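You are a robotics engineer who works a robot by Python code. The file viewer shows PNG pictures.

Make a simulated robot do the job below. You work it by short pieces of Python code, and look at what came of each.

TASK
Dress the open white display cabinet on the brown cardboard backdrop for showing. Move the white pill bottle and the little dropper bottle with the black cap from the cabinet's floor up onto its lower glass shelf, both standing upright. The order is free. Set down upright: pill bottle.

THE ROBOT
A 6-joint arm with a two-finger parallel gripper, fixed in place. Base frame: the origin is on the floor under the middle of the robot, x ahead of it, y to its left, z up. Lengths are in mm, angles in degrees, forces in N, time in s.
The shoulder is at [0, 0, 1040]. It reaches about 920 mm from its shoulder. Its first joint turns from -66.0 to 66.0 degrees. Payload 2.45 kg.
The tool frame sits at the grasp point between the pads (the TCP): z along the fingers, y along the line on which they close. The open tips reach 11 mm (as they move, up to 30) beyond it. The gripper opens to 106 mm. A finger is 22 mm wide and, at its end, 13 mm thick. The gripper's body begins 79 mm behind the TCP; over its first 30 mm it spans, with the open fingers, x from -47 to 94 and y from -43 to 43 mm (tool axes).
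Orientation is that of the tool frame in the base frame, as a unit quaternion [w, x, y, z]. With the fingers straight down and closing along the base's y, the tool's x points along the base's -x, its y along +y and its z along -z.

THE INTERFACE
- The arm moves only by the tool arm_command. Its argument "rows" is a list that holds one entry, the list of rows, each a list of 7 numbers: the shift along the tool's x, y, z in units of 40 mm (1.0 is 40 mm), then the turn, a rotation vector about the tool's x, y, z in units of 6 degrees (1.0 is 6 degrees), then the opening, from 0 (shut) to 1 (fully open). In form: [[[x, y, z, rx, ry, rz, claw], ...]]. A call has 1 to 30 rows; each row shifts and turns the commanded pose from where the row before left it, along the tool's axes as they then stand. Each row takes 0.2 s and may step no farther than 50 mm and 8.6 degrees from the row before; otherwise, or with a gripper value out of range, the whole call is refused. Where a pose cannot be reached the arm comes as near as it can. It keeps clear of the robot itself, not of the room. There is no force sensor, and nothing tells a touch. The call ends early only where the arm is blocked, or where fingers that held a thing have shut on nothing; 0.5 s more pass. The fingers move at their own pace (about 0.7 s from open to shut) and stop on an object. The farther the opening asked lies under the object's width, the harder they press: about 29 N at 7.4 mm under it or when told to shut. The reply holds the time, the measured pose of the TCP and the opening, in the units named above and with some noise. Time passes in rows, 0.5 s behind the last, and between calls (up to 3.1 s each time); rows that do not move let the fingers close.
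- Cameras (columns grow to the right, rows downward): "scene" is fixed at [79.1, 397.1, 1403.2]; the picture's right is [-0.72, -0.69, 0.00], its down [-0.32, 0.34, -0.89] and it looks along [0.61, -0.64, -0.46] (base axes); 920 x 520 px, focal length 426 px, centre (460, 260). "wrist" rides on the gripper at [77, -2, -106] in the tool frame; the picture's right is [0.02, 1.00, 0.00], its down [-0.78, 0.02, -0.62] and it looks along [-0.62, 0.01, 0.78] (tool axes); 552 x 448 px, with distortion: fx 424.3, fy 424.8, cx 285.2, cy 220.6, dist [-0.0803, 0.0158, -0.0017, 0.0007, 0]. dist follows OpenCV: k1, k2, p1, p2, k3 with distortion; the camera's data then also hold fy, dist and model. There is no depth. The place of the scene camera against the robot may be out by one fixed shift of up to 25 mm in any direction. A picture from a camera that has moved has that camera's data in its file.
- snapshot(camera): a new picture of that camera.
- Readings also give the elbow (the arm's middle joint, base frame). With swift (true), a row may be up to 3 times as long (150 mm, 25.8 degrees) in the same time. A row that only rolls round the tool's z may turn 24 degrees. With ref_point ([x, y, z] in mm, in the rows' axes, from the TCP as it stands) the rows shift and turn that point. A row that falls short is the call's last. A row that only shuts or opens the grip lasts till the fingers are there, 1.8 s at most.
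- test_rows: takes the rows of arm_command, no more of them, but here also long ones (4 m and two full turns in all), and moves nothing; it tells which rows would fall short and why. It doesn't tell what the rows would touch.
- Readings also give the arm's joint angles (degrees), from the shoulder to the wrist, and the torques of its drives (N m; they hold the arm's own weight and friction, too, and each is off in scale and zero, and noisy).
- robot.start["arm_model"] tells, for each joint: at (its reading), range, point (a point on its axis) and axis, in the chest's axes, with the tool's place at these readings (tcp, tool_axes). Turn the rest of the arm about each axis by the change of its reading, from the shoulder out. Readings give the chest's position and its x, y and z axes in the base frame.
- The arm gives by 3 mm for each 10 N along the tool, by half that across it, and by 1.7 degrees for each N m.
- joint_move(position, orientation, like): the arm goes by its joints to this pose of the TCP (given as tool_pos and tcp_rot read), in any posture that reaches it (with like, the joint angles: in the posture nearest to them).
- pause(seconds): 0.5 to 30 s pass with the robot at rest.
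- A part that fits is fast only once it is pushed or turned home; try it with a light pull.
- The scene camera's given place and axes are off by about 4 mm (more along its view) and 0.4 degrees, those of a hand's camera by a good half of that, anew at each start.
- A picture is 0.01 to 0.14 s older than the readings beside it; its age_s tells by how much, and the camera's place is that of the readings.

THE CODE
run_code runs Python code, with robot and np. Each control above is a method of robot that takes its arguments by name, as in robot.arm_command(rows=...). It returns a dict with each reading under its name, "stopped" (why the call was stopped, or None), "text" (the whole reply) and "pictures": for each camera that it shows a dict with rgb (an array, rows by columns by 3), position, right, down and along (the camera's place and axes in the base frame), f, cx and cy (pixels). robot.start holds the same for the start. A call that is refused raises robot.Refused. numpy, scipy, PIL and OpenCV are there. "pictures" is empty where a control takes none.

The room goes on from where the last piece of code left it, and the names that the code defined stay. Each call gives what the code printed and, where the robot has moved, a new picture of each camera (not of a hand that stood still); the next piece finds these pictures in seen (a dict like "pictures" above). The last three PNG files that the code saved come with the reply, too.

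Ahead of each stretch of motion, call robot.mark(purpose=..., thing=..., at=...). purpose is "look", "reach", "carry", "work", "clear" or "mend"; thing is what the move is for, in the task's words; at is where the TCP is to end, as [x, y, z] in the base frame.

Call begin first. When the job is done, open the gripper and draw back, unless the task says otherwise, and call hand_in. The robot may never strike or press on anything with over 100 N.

Request:
begin()

```text
The code runs in /workdir/runs/start0.
t: 0.0
tool_pos: [224.5, -28.5, 1227.6]
tcp_rot: [0.0, 0.0, 1.0, 0.0]
width: 106.1
joint angles: [7.2, -24.7, 0.0, 62.9, 0.0, 90.0, -7.2]
joint torques: [0.3, -3.36, -0.36, -7.38, 0.11, -0.02, -0.03]
elbow: [-131.0, 15.7, 1322.4]
chest position: [-0.2, 0.3, 1041.0]
chest axes: [[1.0, 0.0, 0.0], [0.0, 1.0, 0.0], [0.0, 0.0, 1.0]]
at 0 s; pictures: scene, wrist
```

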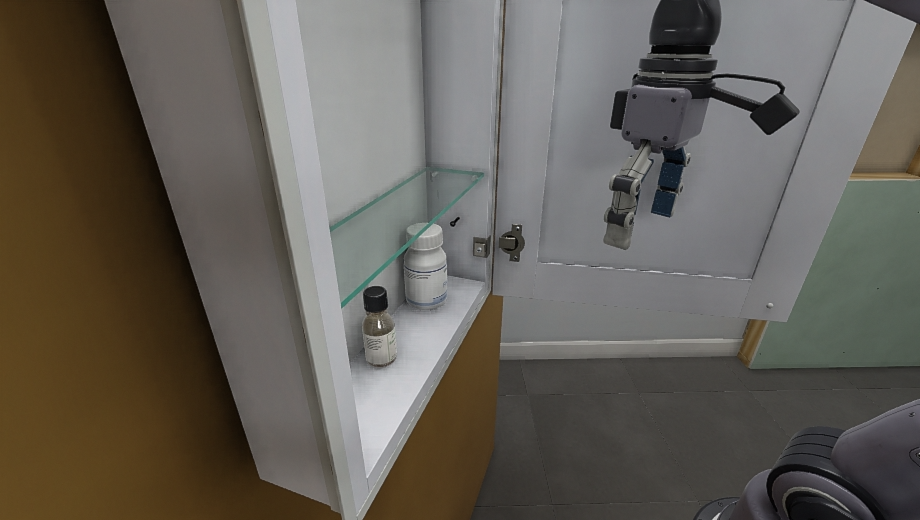

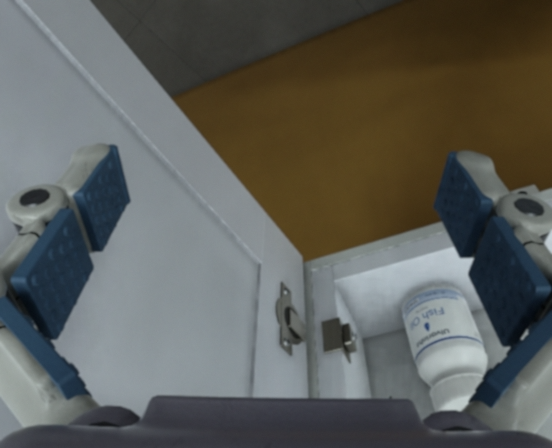

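```python
import numpy as np, cv2
from PIL import Image
s=robot.start
for k,v in s.items():
    if k!='pictures': print(k,v)
for c,p in s['pictures'].items():
    print(c,{k:v for k,v in p.items() if k!='rgb'})
sc=s['pictures']['scene']; wr=s['pictures']['wrist']
Image.fromarray(sc['rgb']).save('sc0.png'); Image.fromarray(wr['rgb']).save('wr0.png')
Image.fromarray(sc['rgb'][130:430,300:560]).resize((1040,1200),Image.BICUBIC).save('a.png')
Image.fromarray(wr['rgb']).resize((1104,896),Image.BICUBIC).save('b.png')
Image.fromarray(sc['rgb']).resize((1840,1040),Image.BICUBIC).save('c.png')
```

```text
stopped None
text t: 0.0
tool_pos: [224.5, -28.5, 1227.6]
tcp_rot: [0.0, 0.0, 1.0, 0.0]
width: 106.1
joint angles: [7.2, -24.7, 0.0, 62.9, 0.0, 90.0, -7.2]
joint torques: [0.3, -3.36, -0.36, -7.38, 0.11, -0.02, -0.03]
elbow: [-131.0, 15.7, 1322.4]
chest position: [-0.2, 0.3, 1041.0]
chest axes: [[1.0, 0.0, 0.0], [0.0, 1.0, 0.0], [0.0, 0.0, 1.0]]
t 0.0
tool_pos [224.5, -28.5, 1227.6]
tcp_rot [0.0, 0.0, 1.0, 0.0]
width 106.1
joint angles [7.2, -24.7, 0.0, 62.9, 0.0, 90.0, -7.2]
joint torques [0.3, -3.36, -0.36, -7.38, 0.11, -0.02, -0.03]
elbow [-131.0, 15.7, 1322.4]
chest position [-0.2, 0.3, 1041.0]
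chest axes [[1.0, 0.0, 0.0], [0.0, 1.0, 0.0], [0.0, 0.0, 1.0]]
arm_model {'at': [7.18, -24.68, 0.0, 62.94, 0.0, 90.0, -7.18], 'range': [[-64.0, 64.0], [-52.0, 84.0], [0.0, 0.0], [28.0, 167.0], [-164.0, 164.0], [-115.0, 115.0], [-172.0, 172.0]], 'point': [[0.0, 0.0, -115.0], [0.0, 0.0, 0.0], [-38.8, 4.9, 85.0], [-129.3, 16.3, 283.5], [125.2, -15.8, 414.5], [224.4, -28.3, 414.5], [224.4, -28.3, 350.5]], 'axis': [[0.0, 0.0, -1.0], [0.0, 0.0, 0.0], [0.0, 0.0, 0.0], [0.0, 0.0, 0.0], [0.9922, -0.1251, 0.0], [0.1251, 0.9921, -0.0001], [0.0, -0.0001, -1.0]], 'slides': [False, False, False, False, False, False, False], 'tcp': [224.4, -28.3, 188.5], 'tool_axes': [[-1.0, 0.0001, 0.0], [0.0, 1.0, -0.0001], [0.0, -0.0001, -1.0]]}
scene {'position': array([  79.1,  397.1, 1403.2]), 'right': array([-0.7233, -0.6905,  0.    ]), 'down': array([-0.3202,  0.3354, -0.886 ]), 'along': array([ 0.6118, -0.6409, -0.4637]), 'f': 426.5, 'cx': 460.0, 'cy': 260.0, 'age_s': 0.023}
wrist {'position': array([ 147.6,  -28.9, 1332.5]), 'right': array([-2.100e-02,  9.998e-01,  8.000e-04]), 'down': array([0.7821, 0.0159, 0.623 ]), 'along': array([ 0.6229,  0.0137, -0.7822]), 'f': 424.3, 'cx': 285.2, 'cy': 220.6, 'fy': 424.8, 'dist': array([-0.0803,  0.0158, -0.0017,  0.0007,  0.    ]), 'model': 'radial', 'age_s': 0.043}
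at 0 s; pictures: a.png, b.png, c.png
```

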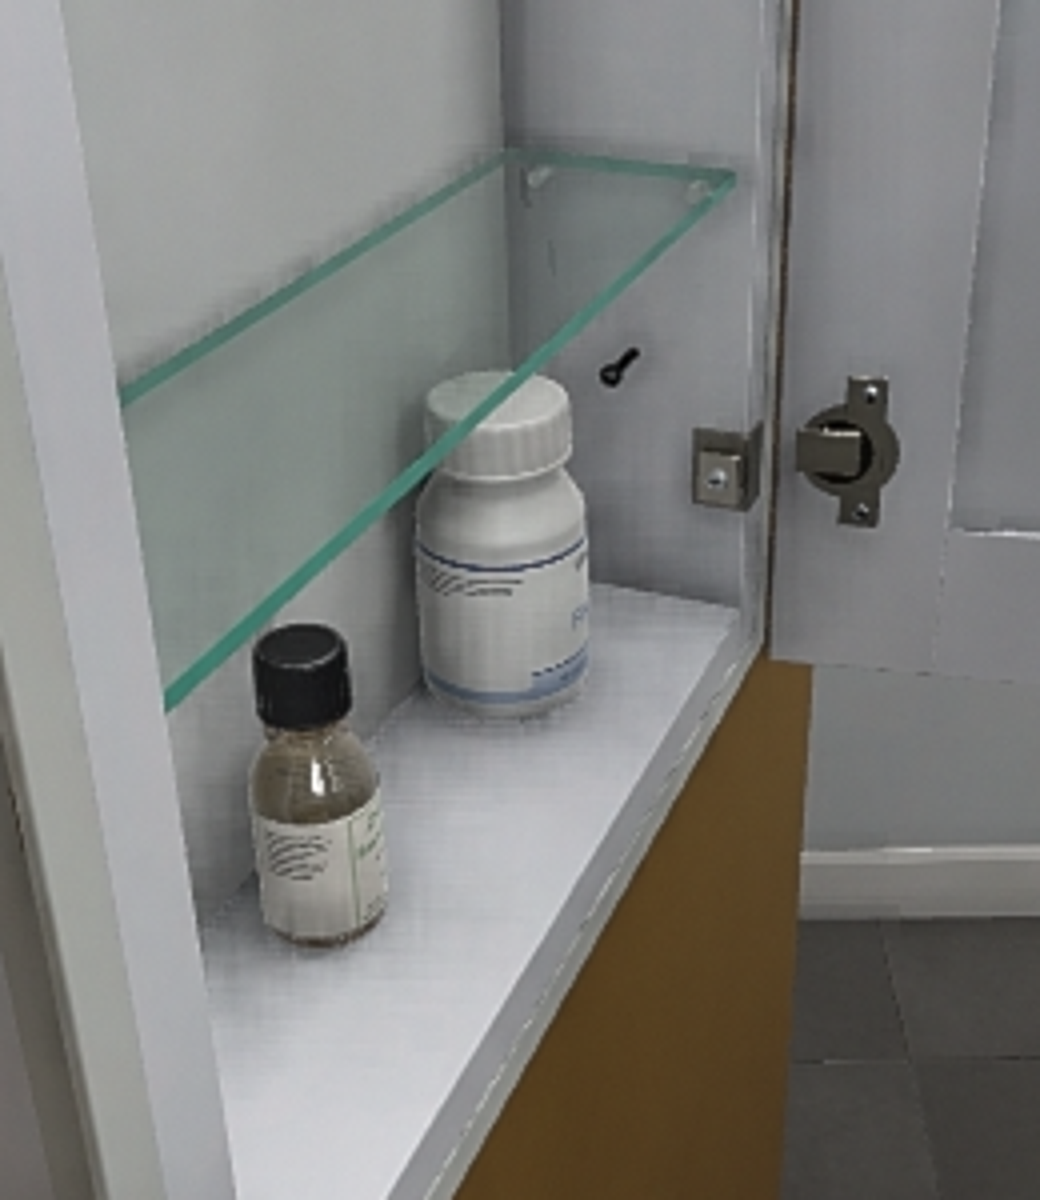

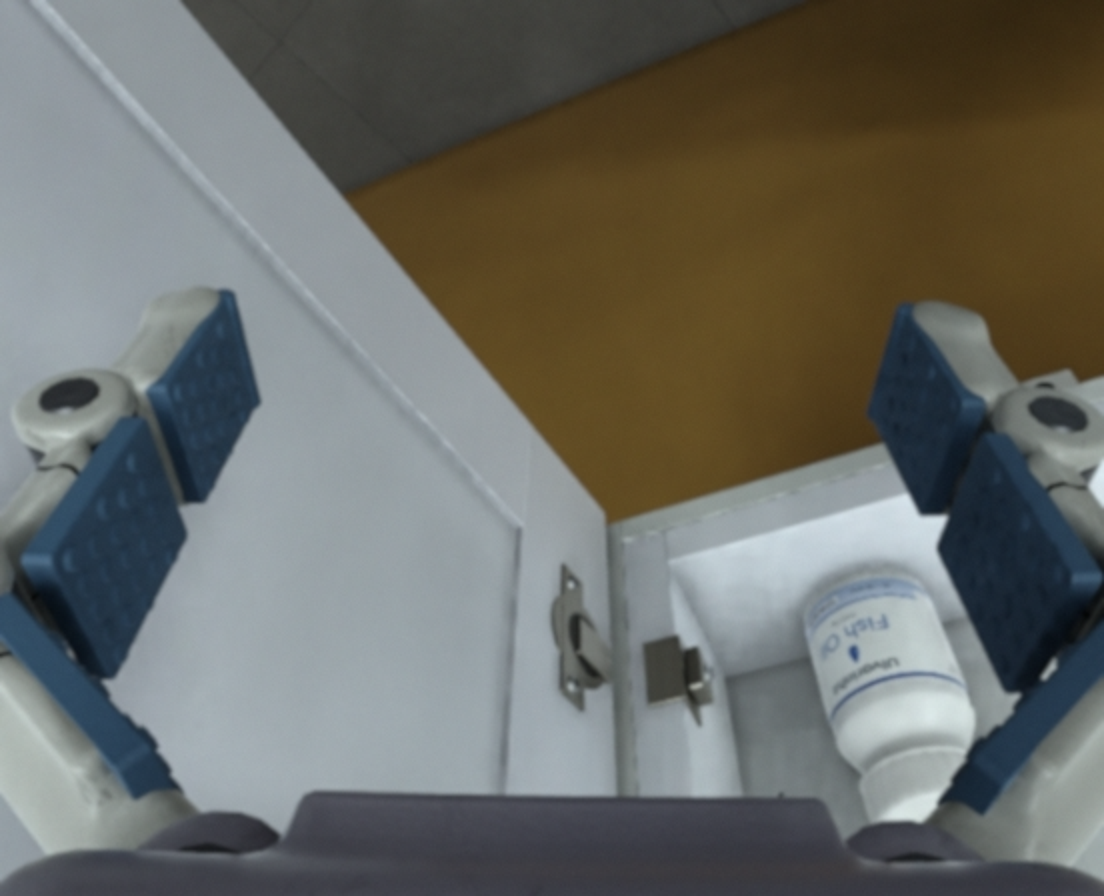

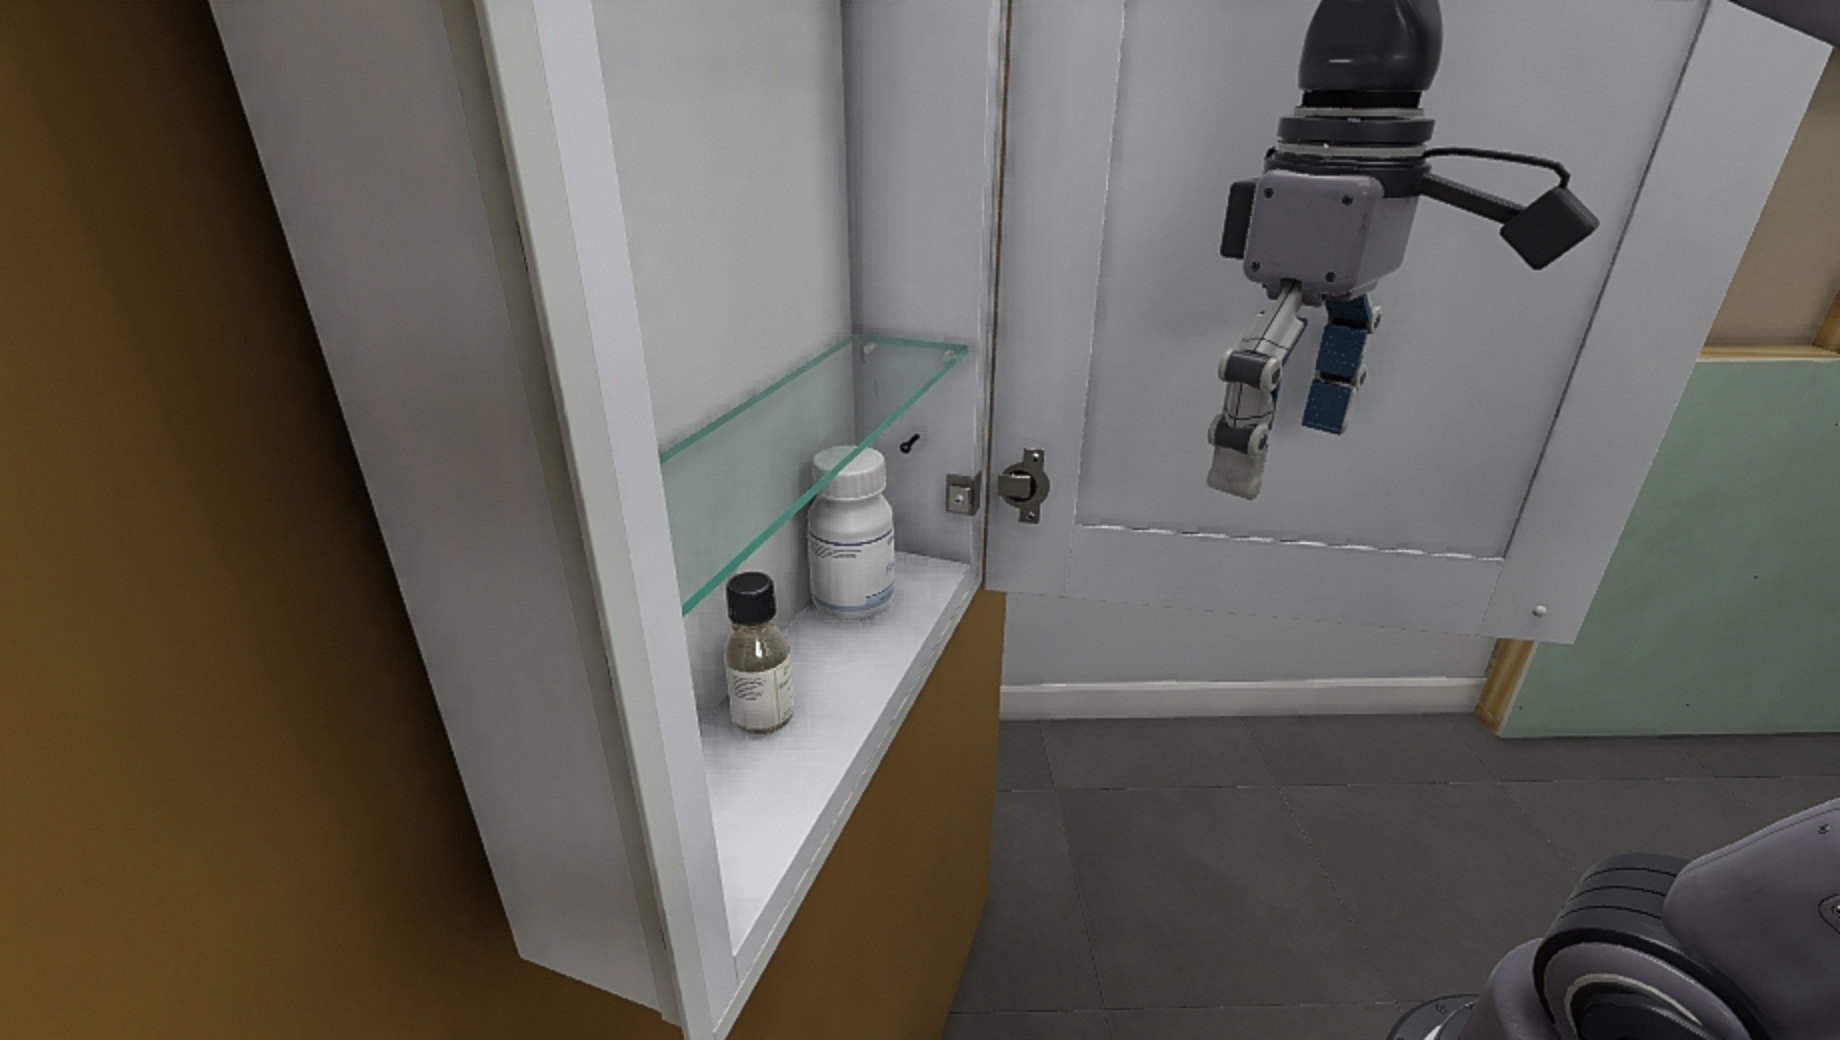

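```python
from scipy.spatial.transform import Rotation as Rot
np.set_printoptions(precision=2,suppress=True)
def ray(p,u,v):
    if 'dist' in p:
        K=np.array([[p['f'],0,p['cx']],[0,p['fy'],p['cy']],[0,0,1.]])
        x,y=cv2.undistortPoints(np.array([[[u,v]]],float),K,np.array(p['dist']))[0,0]
    else:
        x,y=(u-p['cx'])/p['f'],(v-p['cy'])/p['f']
    d=x*np.array(p['right'])+y*np.array(p['down'])+np.array(p['along'])
    return np.array(p['position'],float),d/np.linalg.norm(d)
def proj(p,X):
    X=np.atleast_2d(X).astype(float)-p['position']
    c=X@np.array([p['right'],p['down'],p['along']]).T
    K=np.array([[p['f'],0,p['cx']],[0,p.get('fy',p['f']),p['cy']],[0,0,1.]])
    return cv2.projectPoints(c,np.zeros(3),np.zeros(3),K,np.array(p.get('dist',np.zeros(5)),float))[0][:,0]
def tri(rays):
    A=np.zeros((3,3));b=np.zeros(3)
    for o,d in rays:
        M=np.eye(3)-np.outer(d,d);A+=M;b+=M@o
    X=np.linalg.solve(A,b)
    return X,[ (np.eye(3)-np.outer(d,d))@(X-o) for o,d in rays]
def onz(p,u,v,z):
    o,d=ray(p,u,v);return o+d*(z-o[2])/d[2]
F={'floorcorner':((484.5,282.5),(335,281)),'screwU':((518,228),(285.5,344)),'screwL':((515.5,258.2),(285.5,292)),'plate':((479.2,250),(353,336)),'panel':((539,262),(260.5,263.5)),'doorcorner':((492,294.3),(303,256.5))}
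for k,(a,b) in F.items():
    X,r=tri([ray(sc,*a),ray(wr,*b)]);print(k,X,r[0])
def crop(p,x0,y0,x1,y1,k,name,grid=10):
    im=Image.fromarray(p['rgb'][y0:y1,x0:x1]).resize(((x1-x0)*k,(y1-y0)*k),Image.BICUBIC)
    a=np.array(im)
    for x in range((x0//grid+1)*grid,x1,grid):
        X=int((x-x0+.5)*k);cv2.line(a,(X,0),(X,8),(255,0,0),1);cv2.putText(a,str(x),(X-12,20),0,0.4,(255,0,0))
    for y in range((y0//grid+1)*grid,y1,grid):
        Y=int((y-y0+.5)*k);cv2.line(a,(0,Y),(8,Y),(255,0,0),1);cv2.putText(a,str(y),(10,Y+4),0,0.4,(255,0,0))
    Image.fromarray(a).save(name)
crop(sc,590,60,810,260,5,'a.png',20)
print(proj(sc,np.array([[224.5,-28.5+53,1227.6-11],[224.5,-28.5-53,1227.6-11],[224.5-11,-28.5-53,1227.6-11],[224.5+11,-28.5-53,1227.6-11],wr['position']])))
print(proj(wr,np.array([[224.5-11,-28.5-53,1227.6-11],[224.5+11,-28.5-53,1227.6-11],[224.5-11,-28.5+53,1227.6-11],[224.5+11,-28.5+53,1227.6-11]])))
```

```text
floorcorner [ 394.15   15.56 1105.84] [-3.4  -0.06 -3.6 ]
screwU [ 374.16  -24.01 1179.03] [-2.83  0.1  -4.01]
screwL [ 374.35  -23.82 1135.32] [-3.11 -0.03 -3.47]
plate [ 397.87   24.1  1155.78] [-3.21  0.07 -4.36]
panel [ 348.07  -40.9  1133.31] [-2.91 -0.07 -2.85]
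doorcorner [ 398.89   -8.25 1073.92] [-3.88 -0.15 -3.67]
[[616.6  253.62]
 [659.27 223.07]
 [669.23 225.71]
 [649.59 220.51]
 [760.03 134.68]]
[[112.79 151.79]
 [127.19 208.03]
 [449.48 157.71]
 [433.24 212.99]]
at 0 s; pictures: a.png
```

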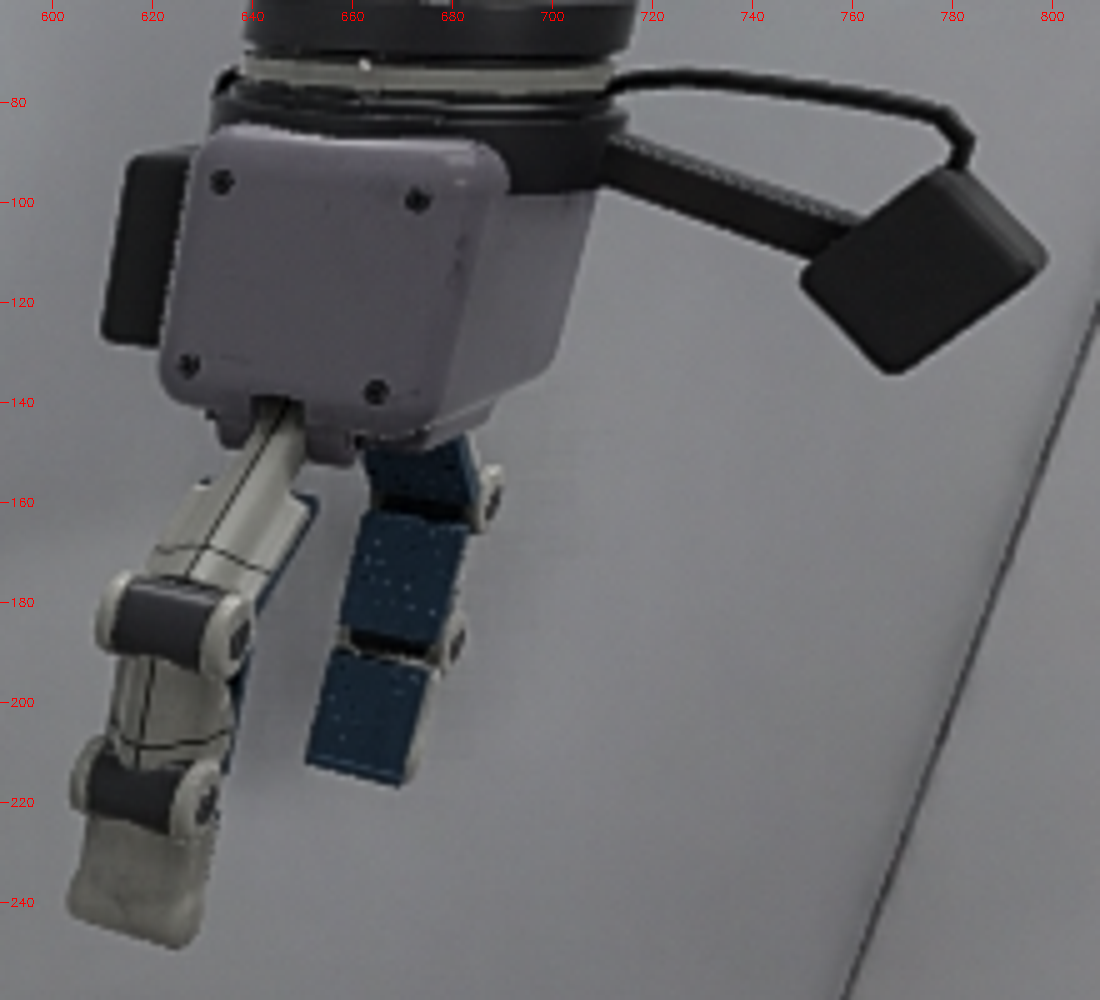

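```python
from scipy.optimize import least_squares
def shifted(p,d):
    q=dict(p);q['position']=np.array(p['position'])+d;return q
def res(d):
    q=shifted(sc,d);r=[]
    for k,(a,b) in F.items():
        X,rr=tri([ray(q,*a),ray(wr,*b)]);r+=list(rr[0])
    r+=list((proj(q,np.array([[224.5-11,-28.5-53,1227.6-11],[224.5+11,-28.5-53,1227.6-11]]))-np.array([[669.5,217],[650.5,212.5]])).ravel())
    return np.r_[r,d/12]
d0=least_squares(res,np.zeros(3)).x;print(d0)
S=shifted(sc,d0)
for k,(a,b) in F.items():
    X,r=tri([ray(S,*a),ray(wr,*b)]);print(k,X,r[0])
zf=tri([ray(S,*F['floorcorner'][0]),ray(wr,*F['floorcorner'][1])])[0][2]
for n,uv in dict(fr=(484.5,282.5),fl=(367.5,478),side=(448.5,276),back1=(403,302),back2=(352,361),pillfront=(427,309.5),dropfront=(381,367)).items():
    print(n,onz(S,*uv,zf))
for n,uv in dict(fr=(335,281),f2=(452,247),back=(363,339),back2=(403,329),back3=(482,310),pill=(433,284)).items():
    print('w',n,onz(wr,*uv,zf))
print('door',onz(S,787.5,321,1070),onz(S,492,294.3,1070),onz(wr,91,0,1070))
crop(sc,340,150,510,380,5,'a.png',10)
crop(wr,300,220,520,430,5,'b.png',10)
```

```text
[ -0.66  -3.85 -11.58]
floorcorner [ 393.13   15.87 1100.67] [-0.34 -0.01 -0.36]
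screwU [ 373.42  -23.86 1173.58] [-0.02  0.   -0.02]
screwL [ 373.99  -23.78 1129.55] [-0.08 -0.   -0.09]
plate [ 396.39   24.46 1150.88] [-0.35  0.01 -0.47]
panel [ 348.33  -41.19 1126.87] [0.17 0.   0.17]
doorcorner [ 398.28   -8.16 1068.35] [-0.78 -0.03 -0.74]
fr [ 393.86   15.41 1100.67]
fl [ 270.5   291.76 1100.67]
side [ 441.04   36.28 1100.67]
back1 [ 435.93  120.97 1100.67]
back2 [ 389.1   226.23 1100.67]
pillfront [ 402.3   111.53 1100.67]
dropfront [ 360.69  211.36 1100.67]
w fr [ 392.41   15.8  1100.67]
w f2 [ 354.91   99.9  1100.67]
w back [ 468.35   48.76 1100.67]
w back2 [ 453.44   82.59 1100.67]
w back3 [ 427.3   146.65 1100.67]
w pill [ 394.97   95.26 1100.67]
door [  84.22 -218.57 1070.  ] [ 398.16   -7.   1070.  ] [ 197.46 -139.27 1070.  ]
at 0 s; pictures: a.png, b.png
```

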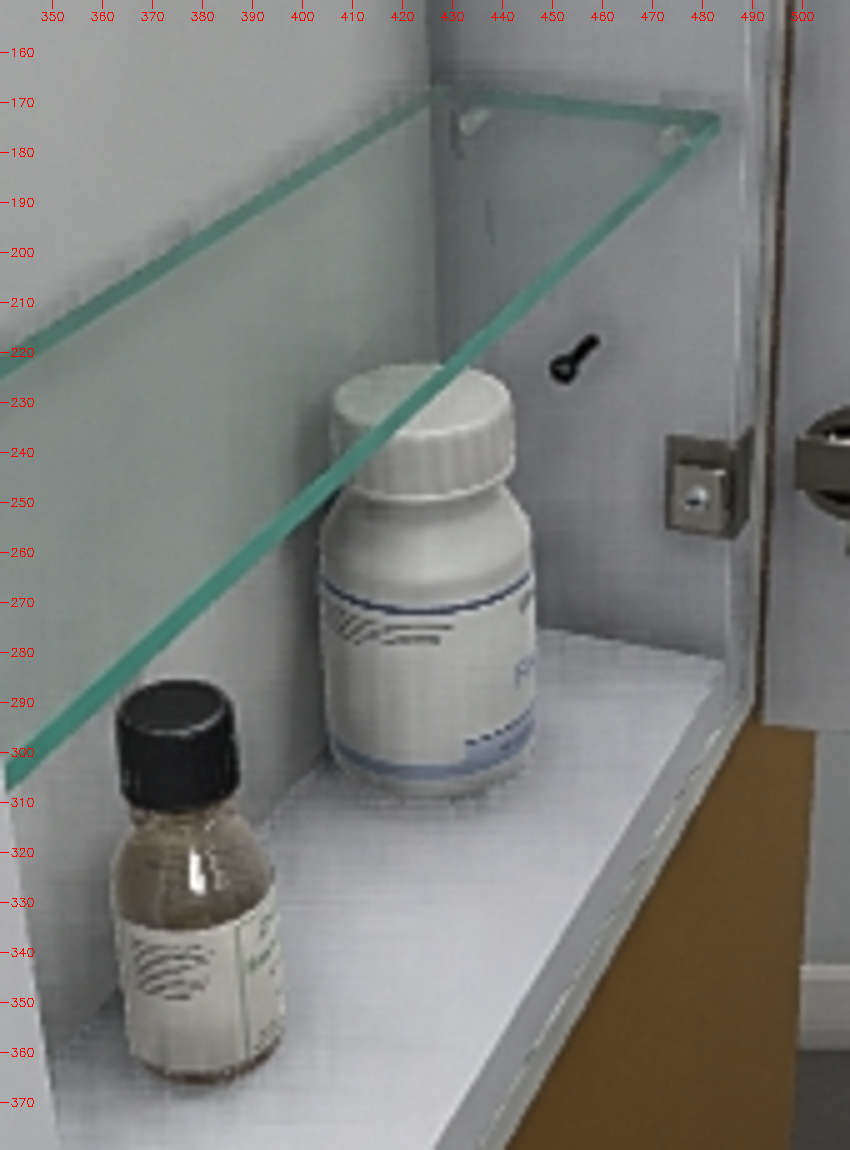

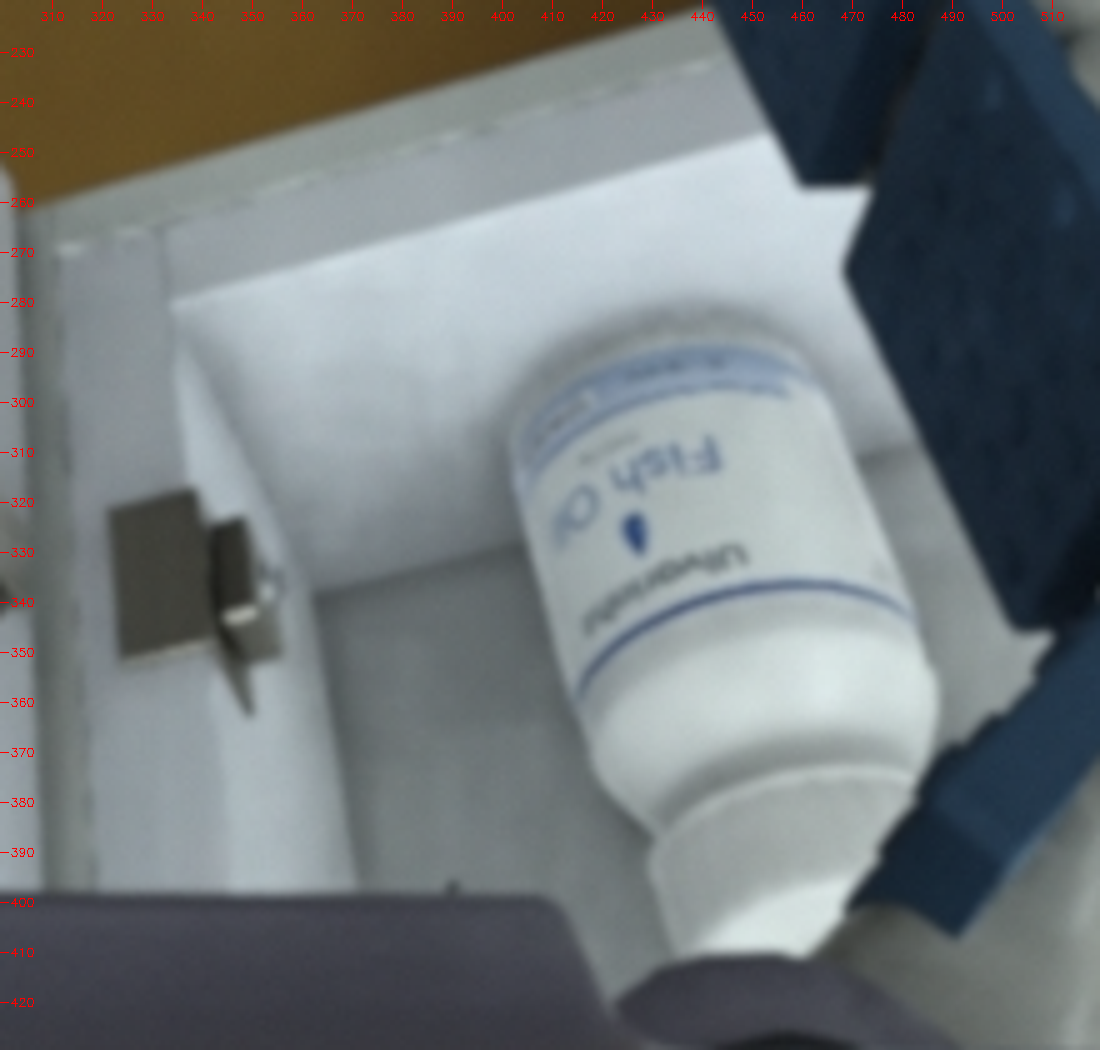

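```python
yaw=np.radians(24.0)
n=np.array([np.cos(yaw),np.sin(yaw),0]);l=np.array([-np.sin(yaw),np.cos(yaw),0]);ez=np.array([0,0,1.])
O=np.array([393.1,15.8,0])
def C(X): X=np.array(X)-O;return np.array([X@n,X@l,X[2]])
def B(d,s,z): return O+d*n+s*l+z*ez
def onplane(p,u,v,nn,c):
    o,d=ray(p,u,v);return o+d*(c-(o-O)@nn)/(d@nn)
print('shelf front right top',C(onplane(S,483.5,172.5,l,0)),'bottom',C(onplane(S,483.5,176.5,l,0)))
print('shelf back right top',C(onplane(S,426.5,166.5,l,0)),C(onplane(S,426.5,166.5,n,82)))
for z in (1240,1245,1250): print(z,C(onz(S,341,302,z)),C(onz(S,483.5,172.5,z)),C(onz(S,331,226.5,z)),C(onz(S,426.5,166.5,z)))
def circ(tangents):
    # tangents: list of (pic,u,v,side)
    def r(x):
        out=[]
        for p,u,v in tangents:
            o,d=ray(p,u,v);d2=d[:2]/np.linalg.norm(d[:2]);w=x[:2]-o[:2]
            out.append(abs(d2[0]*w[1]-d2[1]*w[0])-x[2])
        return out
    return r
r=least_squares(circ([(S,403.7,270),(S,446.8,268),(S,405.3,297),(S,447.2,293),(wr,402.5,315),(wr,415,359),(wr,483,345),(wr,465,300)]),[418,97,25]);print(r.x,r.fun,C([*r.x[:2],0]))
pill=r.x
def zat(p,u,v,xy):
    o,d=ray(p,u,v);t=(np.array(xy)-o[:2])@d[:2]/(d[:2]@d[:2]);return o+t*d
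print('pill top',zat(S,424,229.5,pill[:2]))
c=onz(S,380.7,356.5,1101.5);print('drop',c,C(c),zat(S,374.5,291.5,c[:2]),np.linalg.norm(zat(S,362.7,332,c[:2])-zat(S,395,330,c[:2])),np.linalg.norm(zat(S,363,300,c[:2])-zat(S,387,299,c[:2])))
print('door end',C([84,-218,0]),C([398,-7,0]),'tcp',C(s['tool_pos']),'shoulder',C([0,0,1040]))
print('top of view at back', C(onplane(S,360,0,n,82)),C(onplane(S,490,0,l,0)))
print('screw',C(onplane(S,458,217.5,l,0)))
```

```text
shelf front right top [   5.72   -0.   1250.19] bottom [   5.59   -0.   1245.38]
shelf back right top [  78.72   -0.   1250.63] [  82.     -7.3  1248.45]
1240 [  16.22  280.87 1240.  ] [  15.78  -34.06 1240.  ] [  95.09  177.79 1240.  ] [  94.75  -35.64 1240.  ]
1245 [  11.26  287.2  1245.  ] [  10.84  -17.34 1245.  ] [  87.54  187.52 1245.  ] [  87.21  -18.88 1245.  ]
1250 [   6.31  293.53 1250.  ] [   5.91   -0.63 1250.  ] [  79.99  197.25 1250.  ] [  79.67   -2.11 1250.  ]
[416.51  99.17  25.56] [-0.04  0.16  0.31  0.15  0.2  -0.49 -0.36  0.06] [55.3  66.64  0.  ]
pill top [ 416.18   98.79 1197.29]
drop [ 372.79  202.52 1101.5 ] [  57.39  178.84 1101.5 ] [ 372.3   201.78 1179.53] 31.401361483633785 22.355509444720578
door end [-377.47  -87.86    0.  ] [ -4.8  -22.82   0.  ] tcp [-172.04   28.11 1227.6 ] shoulder [-365.54  145.45 1040.  ]
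top of view at back [  82.    113.63 1418.49] [   3.66   -0.   1423.76]
screw [  37.76   -0.   1189.06]
at 0 s; pictures: none, as the robot has not moved
```

```python
def Rq(q): return Rot.from_quat([q[1],q[2],q[3],q[0]]).as_matrix()
def Rtool(az,pitch):
    a,t=np.radians(az),np.radians(pitch)
    z=np.array([np.cos(a)*np.cos(t),np.sin(a)*np.cos(t),-np.sin(t)]);y=np.array([-np.sin(a),np.cos(a),0]);return np.c_[np.cross(y,z),y,z]
def toolpt(p,st,u,v,xt):
    R=Rq(st['tcp_rot']);P=np.array(st['tool_pos']);o,d=ray(p,u,v);o=R.T@(o-P);d=R.T@d;return o+d*(xt-o[0])/d[0]
for nme,u,v,x in [('Ljoint',35,197,13),('Ljoint out',6,207,13),('Rjoint',529,206,13),('Ltip',117,146,11),('Ltip2',130,202,-11),('Lbase',81,199,11),('Lbase2',102,251,-11),('Ltipout',76,153,9),('Rtip',449,152,11),('Rtip2',434,206,-11),('Rbase',483,205,11),('Lmid',72,209,11),('Lmidbase',23,284,11)]:
    print(nme,toolpt(wr,s,u,v,x))
for nme,u,v,x in [('dist joint',631,221,13),('mid joint',637,187,13),('far dist',680,189,13),('far mid',688,159,13),('root',646,140,0)]:
    print(nme,toolpt(S,s,u,v,x))
def mkrows(P0,R0,poses):
    rows=[]
    for P,R,w in poses:
        rows.append([*(R0.T@(P-P0)/40),*(np.degrees(Rot.from_matrix(R0.T@R).as_rotvec())/6),w]);P0,R0=P,R
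    return [[[float(x) for x in r] for r in rows]]
def pol(r,az,z): return np.array([r*np.cos(np.radians(az)),r*np.sin(np.radians(az)),z])
P0=np.array(s['tool_pos']);R0=Rq(s['tcp_rot'])
for r_,z_,p_ in [(416,1140,0),(416,1145,25),(416,1145,30),(416,1145,35),(335,1180,35),(335,1180,32),(335,1170,35),(335,1190,30),(320,1190,35)]:
    t=robot.test_rows(rows=mkrows(P0,R0,[(pol(r_,13.4,z_),Rtool(13.4,p_),.7)]));print(r_,z_,p_,t['text'])
```

```text
Ljoint [ 13.   -64.6  -16.53]
Ljoint out [ 13.   -70.24 -21.06]
Rjoint [ 13.    65.55 -16.92]
Ltip [ 11.   -52.83  14.72]
Ltip2 [-11.   -53.02  14.51]
Lbase [ 11.   -53.5  -14.37]
Lbase2 [-11.   -54.48 -10.91]
Ltipout [  9.   -66.44  13.51]
Rtip [11.   53.99 14.67]
Rtip2 [-11.    54.41  15.1 ]
Rbase [ 11.    54.54 -14.09]
Lmid [ 11.   -54.21 -18.82]
Lmidbase [ 11.   -54.61 -45.23]
dist joint [ 13.    62.31 -18.99]
mid joint [ 13.    64.13 -50.71]
far dist [ 13.   -58.02 -19.94]
far mid [ 13.   -59.9  -51.78]
root [  0.    30.05 -82.99]
416 1140 0 every row is in reach
416 1145 25 every row is in reach
416 1145 30 every row is in reach
416 1145 35 every row is in reach
335 1180 35 every row is in reach
335 1180 32 every row is in reach
335 1170 35 every row is in reach
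335 1190 30 every row is in reach
320 1190 35 every row is in reach
at 0 s; pictures: scene, wrist
```

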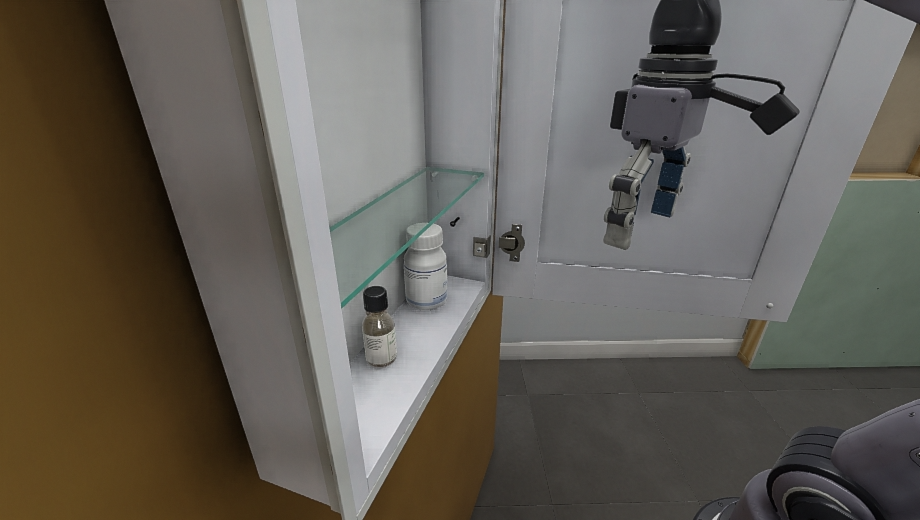

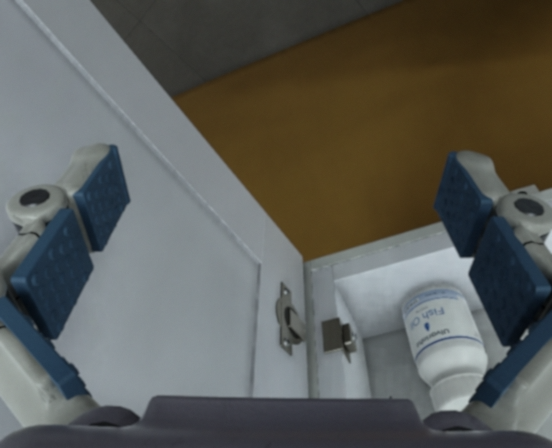

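```python
for r_,z_,p_,y_ in [(416,1140,0,24),(335,1160,0,13.4),(335,1160,10,13.4),(335,1160,20,13.4),(320,1160,20,13.4),(320,1160,25,13.4),(320,1170,25,20),(300,1160,30,13.4),(300,1140,0,13.4),(320,1320,25,13.4),(400,1300,25,20)]:
    t=robot.test_rows(rows=mkrows(P0,R0,[(pol(r_,13.4,z_),Rtool(y_,p_),.7)]));print(r_,z_,p_,y_,t['text'])
print(t.keys())
```

```text
416 1140 0 24 every row is in reach
335 1160 0 13.4 would fall short: row 1 (row 1: joint 2 at its end (1 is at the shoulder); short by 78.0 mm and 44.0 degrees; no clear posture reaches the last pose from here; it does with the tool turned by [2.0, -10.0, 11.0] degrees about the base axes)
335 1160 10 13.4 would fall short: row 1 (row 1: joint 2 at its end (1 is at the shoulder); short by 64.0 mm and 32.0 degrees; no clear posture reaches the last pose from here; it does with the tool turned by [-5.0, -1.0, -30.0] degrees about the base axes)
335 1160 20 13.4 would fall short: row 1 (row 1: joint 2 at its end (1 is at the shoulder); short by 43.0 mm and 20.0 degrees; no clear posture reaches the last pose from here; it does with the tool turned by [-5.0, -1.0, -14.0] degrees about the base axes)
320 1160 20 13.4 would fall short: row 1 (row 1: joint 2 at its end (1 is at the shoulder); short by 50.0 mm and 24.0 degrees; no clear posture reaches the last pose from here; it does with the tool turned by [-3.0, 15.0, 0.0] degrees about the base axes)
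320 1160 25 13.4 would fall short: row 1 (row 1: joint 2 at its end (1 is at the shoulder); short by 37.0 mm and 17.0 degrees; no clear posture reaches the last pose from here; it does with the tool turned by [-7.0, 9.0, -10.0] degrees about the base axes)
320 1170 25 20 would fall short: row 1 (row 1: joint 2 at its end (1 is at the shoulder); short by 30.0 mm and 14.0 degrees; no clear posture reaches the last pose from here; it does with the tool turned by [-8.0, 8.0, -10.0] degrees about the base axes)
300 1160 30 13.4 would fall short: row 1 (row 1: joint 2 at its end (1 is at the shoulder); short by 34.0 mm and 16.0 degrees; no clear posture reaches the last pose from here; it does with the tool turned by [-8.0, 9.0, -9.0] degrees about the base axes)
300 1140 0 13.4 would fall short: row 1 (row 1: joint 2 at its end (1 is at the shoulder); short by 80.0 mm and 50.0 degrees; no clear posture reaches the last pose from here; it does with the tool turned by [0.0, 0.0, -30.0] degrees about the base axes)
320 1320 25 13.4 every row is in reach
400 1300 25 20 every row is in reach
dict_keys(['stopped', 'text', 'every row is in reach', 'pictures'])
at 0 s; pictures: scene, wrist
```

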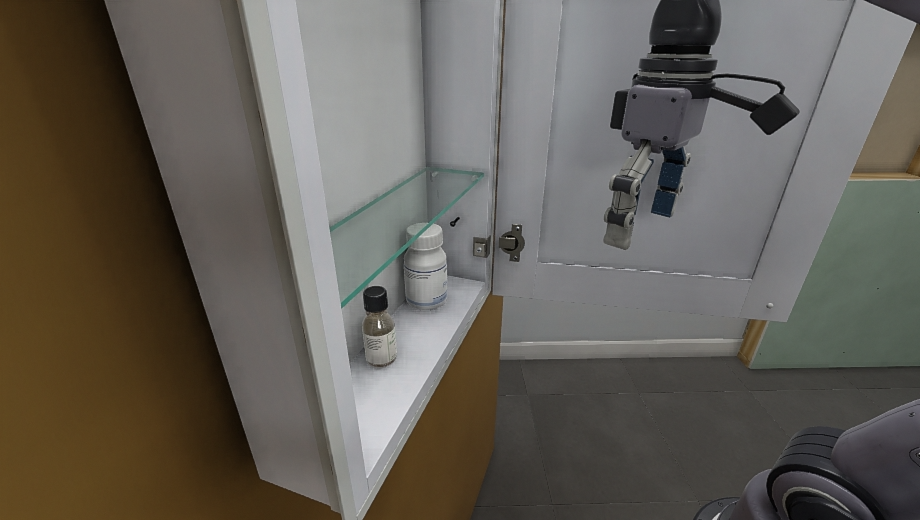

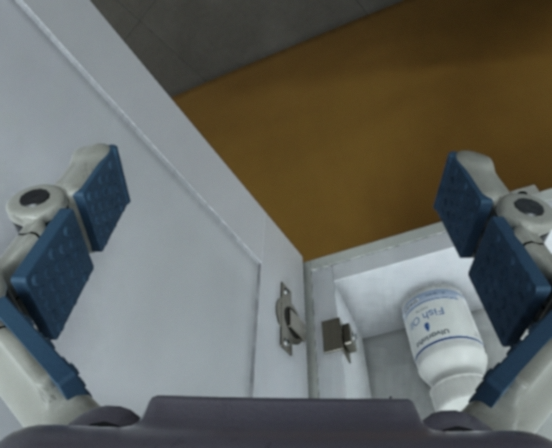

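```python
from scipy.interpolate import CubicSpline,PchipInterpolator
def ease(t): return t*t*(3-2*t)
def bez(pts,t):
    p=[np.array(x,float) for x in pts]
    while len(p)>1: p=[a*(1-t)+b*t for a,b in zip(p[:-1],p[1:])]
    return p[0]
def handpts(w):
    h=w*53;ext=(1-w)*19;pts=[]
    for sg in(-1,1):
        for x in(-13,13):
            pts+=[[x,sg*(h+14),14+ext],[x,sg*(h+22),-17+ext],[x,sg*(h+22),-50+ext]]
        for x in(-47,35):
            for z in(-79,-140,-226): pts.append([x,sg*45,z])
        pts+=[[110,sg*25,-120],[94,sg*25,-95]]
    return np.array(pts)
dn=np.array([-.558,.83,0]);dp=np.array([398,-7,0])
rd=[robot.snapshot(camera='scene') for i in range(4)]
print(rd[0].keys(),[r.get('tool_pos') for r in rd])
Pc=np.array([224.4,-28.3,1228.2]);Rc=Rtool(0,90)
PIT=37
pre=pol(328,13.4,1208)
poses=[]
N=13
for i in range(1,N+1):
    t=ease(i/N)
    poses.append((bez([Pc,[240,45,1222],pre],t),Rtool(13.4*t,90+(PIT-90)*t),1-0.32*min(1,i/8)))
for P,R,w in [(Pc,Rc,1)]+poses:
    X=handpts(w)@R.T+P;print(P,round(((X-dp)@dn).min()),round(((X-O)@n).max()))
rows=mkrows(Pc,Rc,poses);print(np.array(rows[0]));print(robot.test_rows(rows=rows)['text'])
```

```text
dict_keys(['stopped', 'text', 'taken', 'pictures']) [None, None, None, None]
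[ 224.4  -28.3 1228.2] 10 -111
[ 224.94  -25.84 1227.99] 13 -111
[ 226.65  -19.13 1227.38] 20 -110
[ 229.78   -9.25 1226.38] 28 -108
[ 234.68    2.64 1225.  ] 37 -106
[ 241.61   15.47 1223.26] 46 -103
[ 250.63   28.28 1221.19] 53 -90
[ 261.53   40.29 1218.86] 59 -75
[ 273.8    50.94 1216.39] 63 -60
[ 286.6    59.85 1213.92] 63 -45
[ 298.85   66.86 1211.64] 61 -32
[ 309.25   71.89 1209.75] 60 -21
[ 316.43   74.96 1208.47] 58 -13
[ 319.07   76.01 1208.  ] 58 -10
[[-0.01  0.06  0.01 -0.   -0.15 -0.04  0.96]
 [-0.04  0.17  0.02 -0.   -0.41 -0.1   0.92]
 [-0.08  0.25  0.03 -0.01 -0.63 -0.16  0.88]
 [-0.13  0.29  0.05 -0.03 -0.8  -0.2   0.84]
 [-0.18  0.31  0.08 -0.06 -0.92 -0.23  0.8 ]
 [-0.22  0.3   0.12 -0.09 -0.99 -0.24  0.76]
 [-0.25  0.27  0.17 -0.11 -1.02 -0.23  0.72]
 [-0.26  0.22  0.22 -0.14 -0.99 -0.21  0.68]
 [-0.25  0.17  0.25 -0.14 -0.92 -0.18  0.68]
 [-0.21  0.12  0.26 -0.14 -0.8  -0.15  0.68]
 [-0.16  0.07  0.23 -0.12 -0.63 -0.11  0.68]
 [-0.1   0.04  0.17 -0.08 -0.41 -0.07  0.68]
 [-0.03  0.01  0.06 -0.03 -0.15 -0.02  0.68]]
every row is in reach
at 0 s; pictures: scene, wrist
```

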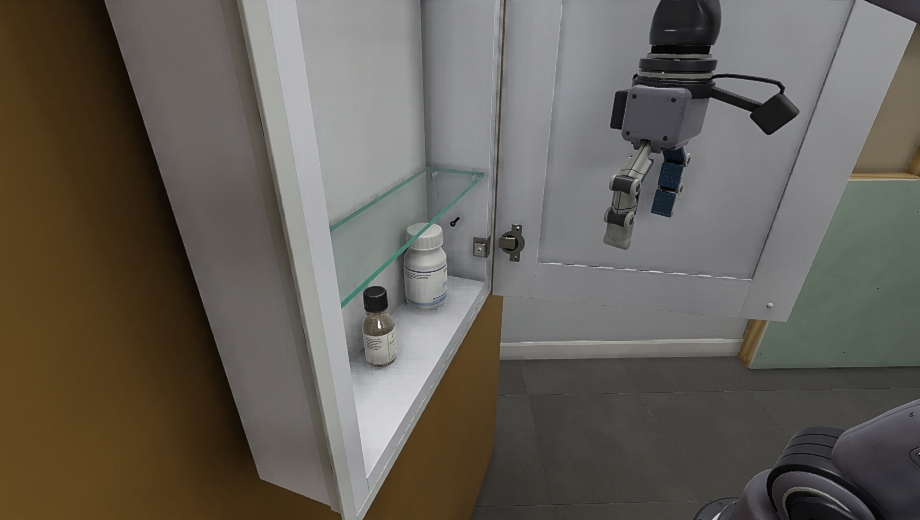

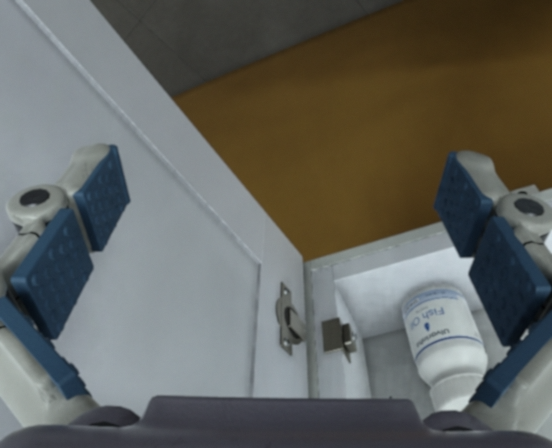

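```python
log=[]
def go(poses):
    global Pc,Rc,last
    rows=mkrows(Pc,Rc,poses)
    t=robot.test_rows(rows=rows)['text']
    if 'every row' not in t: print('NOT RUN',t);return None
    last=robot.arm_command(rows=rows);Pc,Rc=poses[-1][0].copy(),poses[-1][1].copy()
    log.append((Pc,Rc,last));print(last['text'],'\ncmd',Pc,'stopped',last['stopped']);return last
robot.mark(purpose='reach',thing='white pill bottle',at=[float(x) for x in pol(415,13.4,1143)])
r1=go(poses)
```

```text
t: 3.0
tool_pos: [319.6, 76.2, 1208.0]
tcp_rot: [0.443, -0.104, 0.889, 0.053]
width: 72.0
joint angles: [-13.6, -46.5, 0.0, 71.9, -0.3, 37.0, 0.4]
joint torques: [-0.15, -0.72, -0.45, -9.09, 0.05, -1.19, -0.01]
elbow: [-220.0, -53.3, 1255.4]
joints allow a turn about the tool's z of: [170.0, -170.0]
chest position: [-0.2, 0.3, 1041.0]
chest axes: [[1.0, 0.0, 0.0], [0.0, 1.0, 0.0], [0.0, 0.0, 1.0]] 
cmd [ 319.07   76.01 1208.  ] stopped None
at 3 s; pictures: scene, wrist
```

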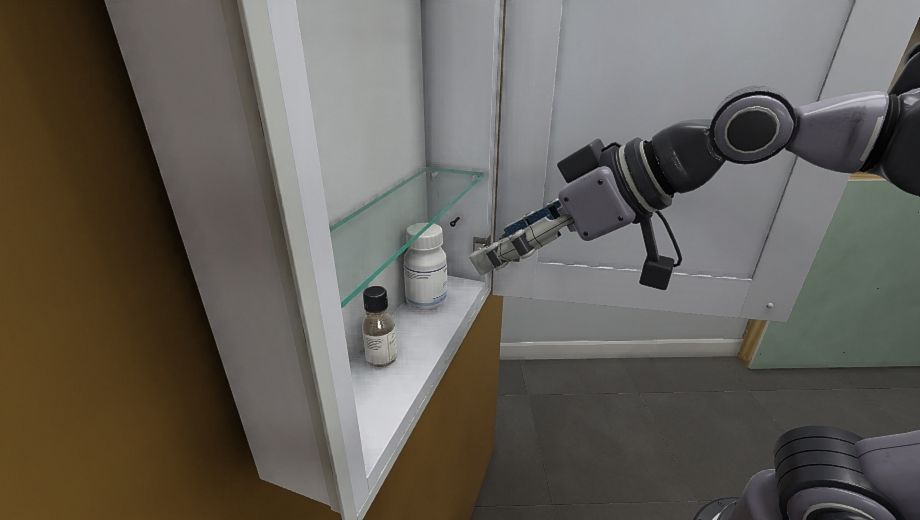

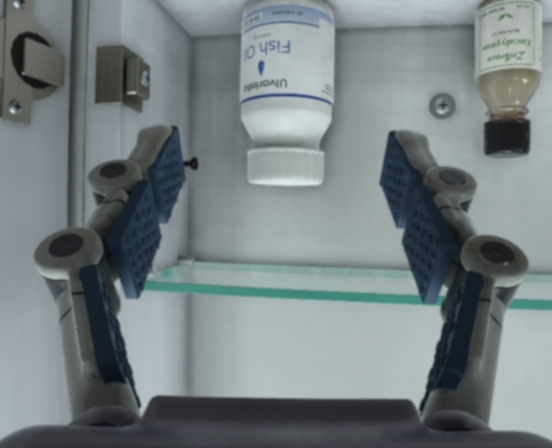

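```python
w1=seen['wrist'];s1=seen['scene']
print({k:v for k,v in w1.items() if k!='rgb'})
crop(w1,0,0,220,310,4,'a.png',20)
crop(w1,220,0,552,320,4,'b.png',20)
crop(s1,440,120,700,300,5,'c.png',20)
```

```text
{'position': array([ 191.6,   44.9, 1209.7]), 'right': array([-0.24,  0.97, -0.02]), 'down': array([-0.03,  0.01,  1.  ]), 'along': array([0.97, 0.24, 0.03]), 'f': 424.3, 'cx': 285.2, 'cy': 220.6, 'fy': 424.8, 'dist': array([-0.08,  0.02, -0.  ,  0.  ,  0.  ]), 'model': 'radial', 'age_s': 0.029}
at 3 s; pictures: a.png, b.png, c.png
```

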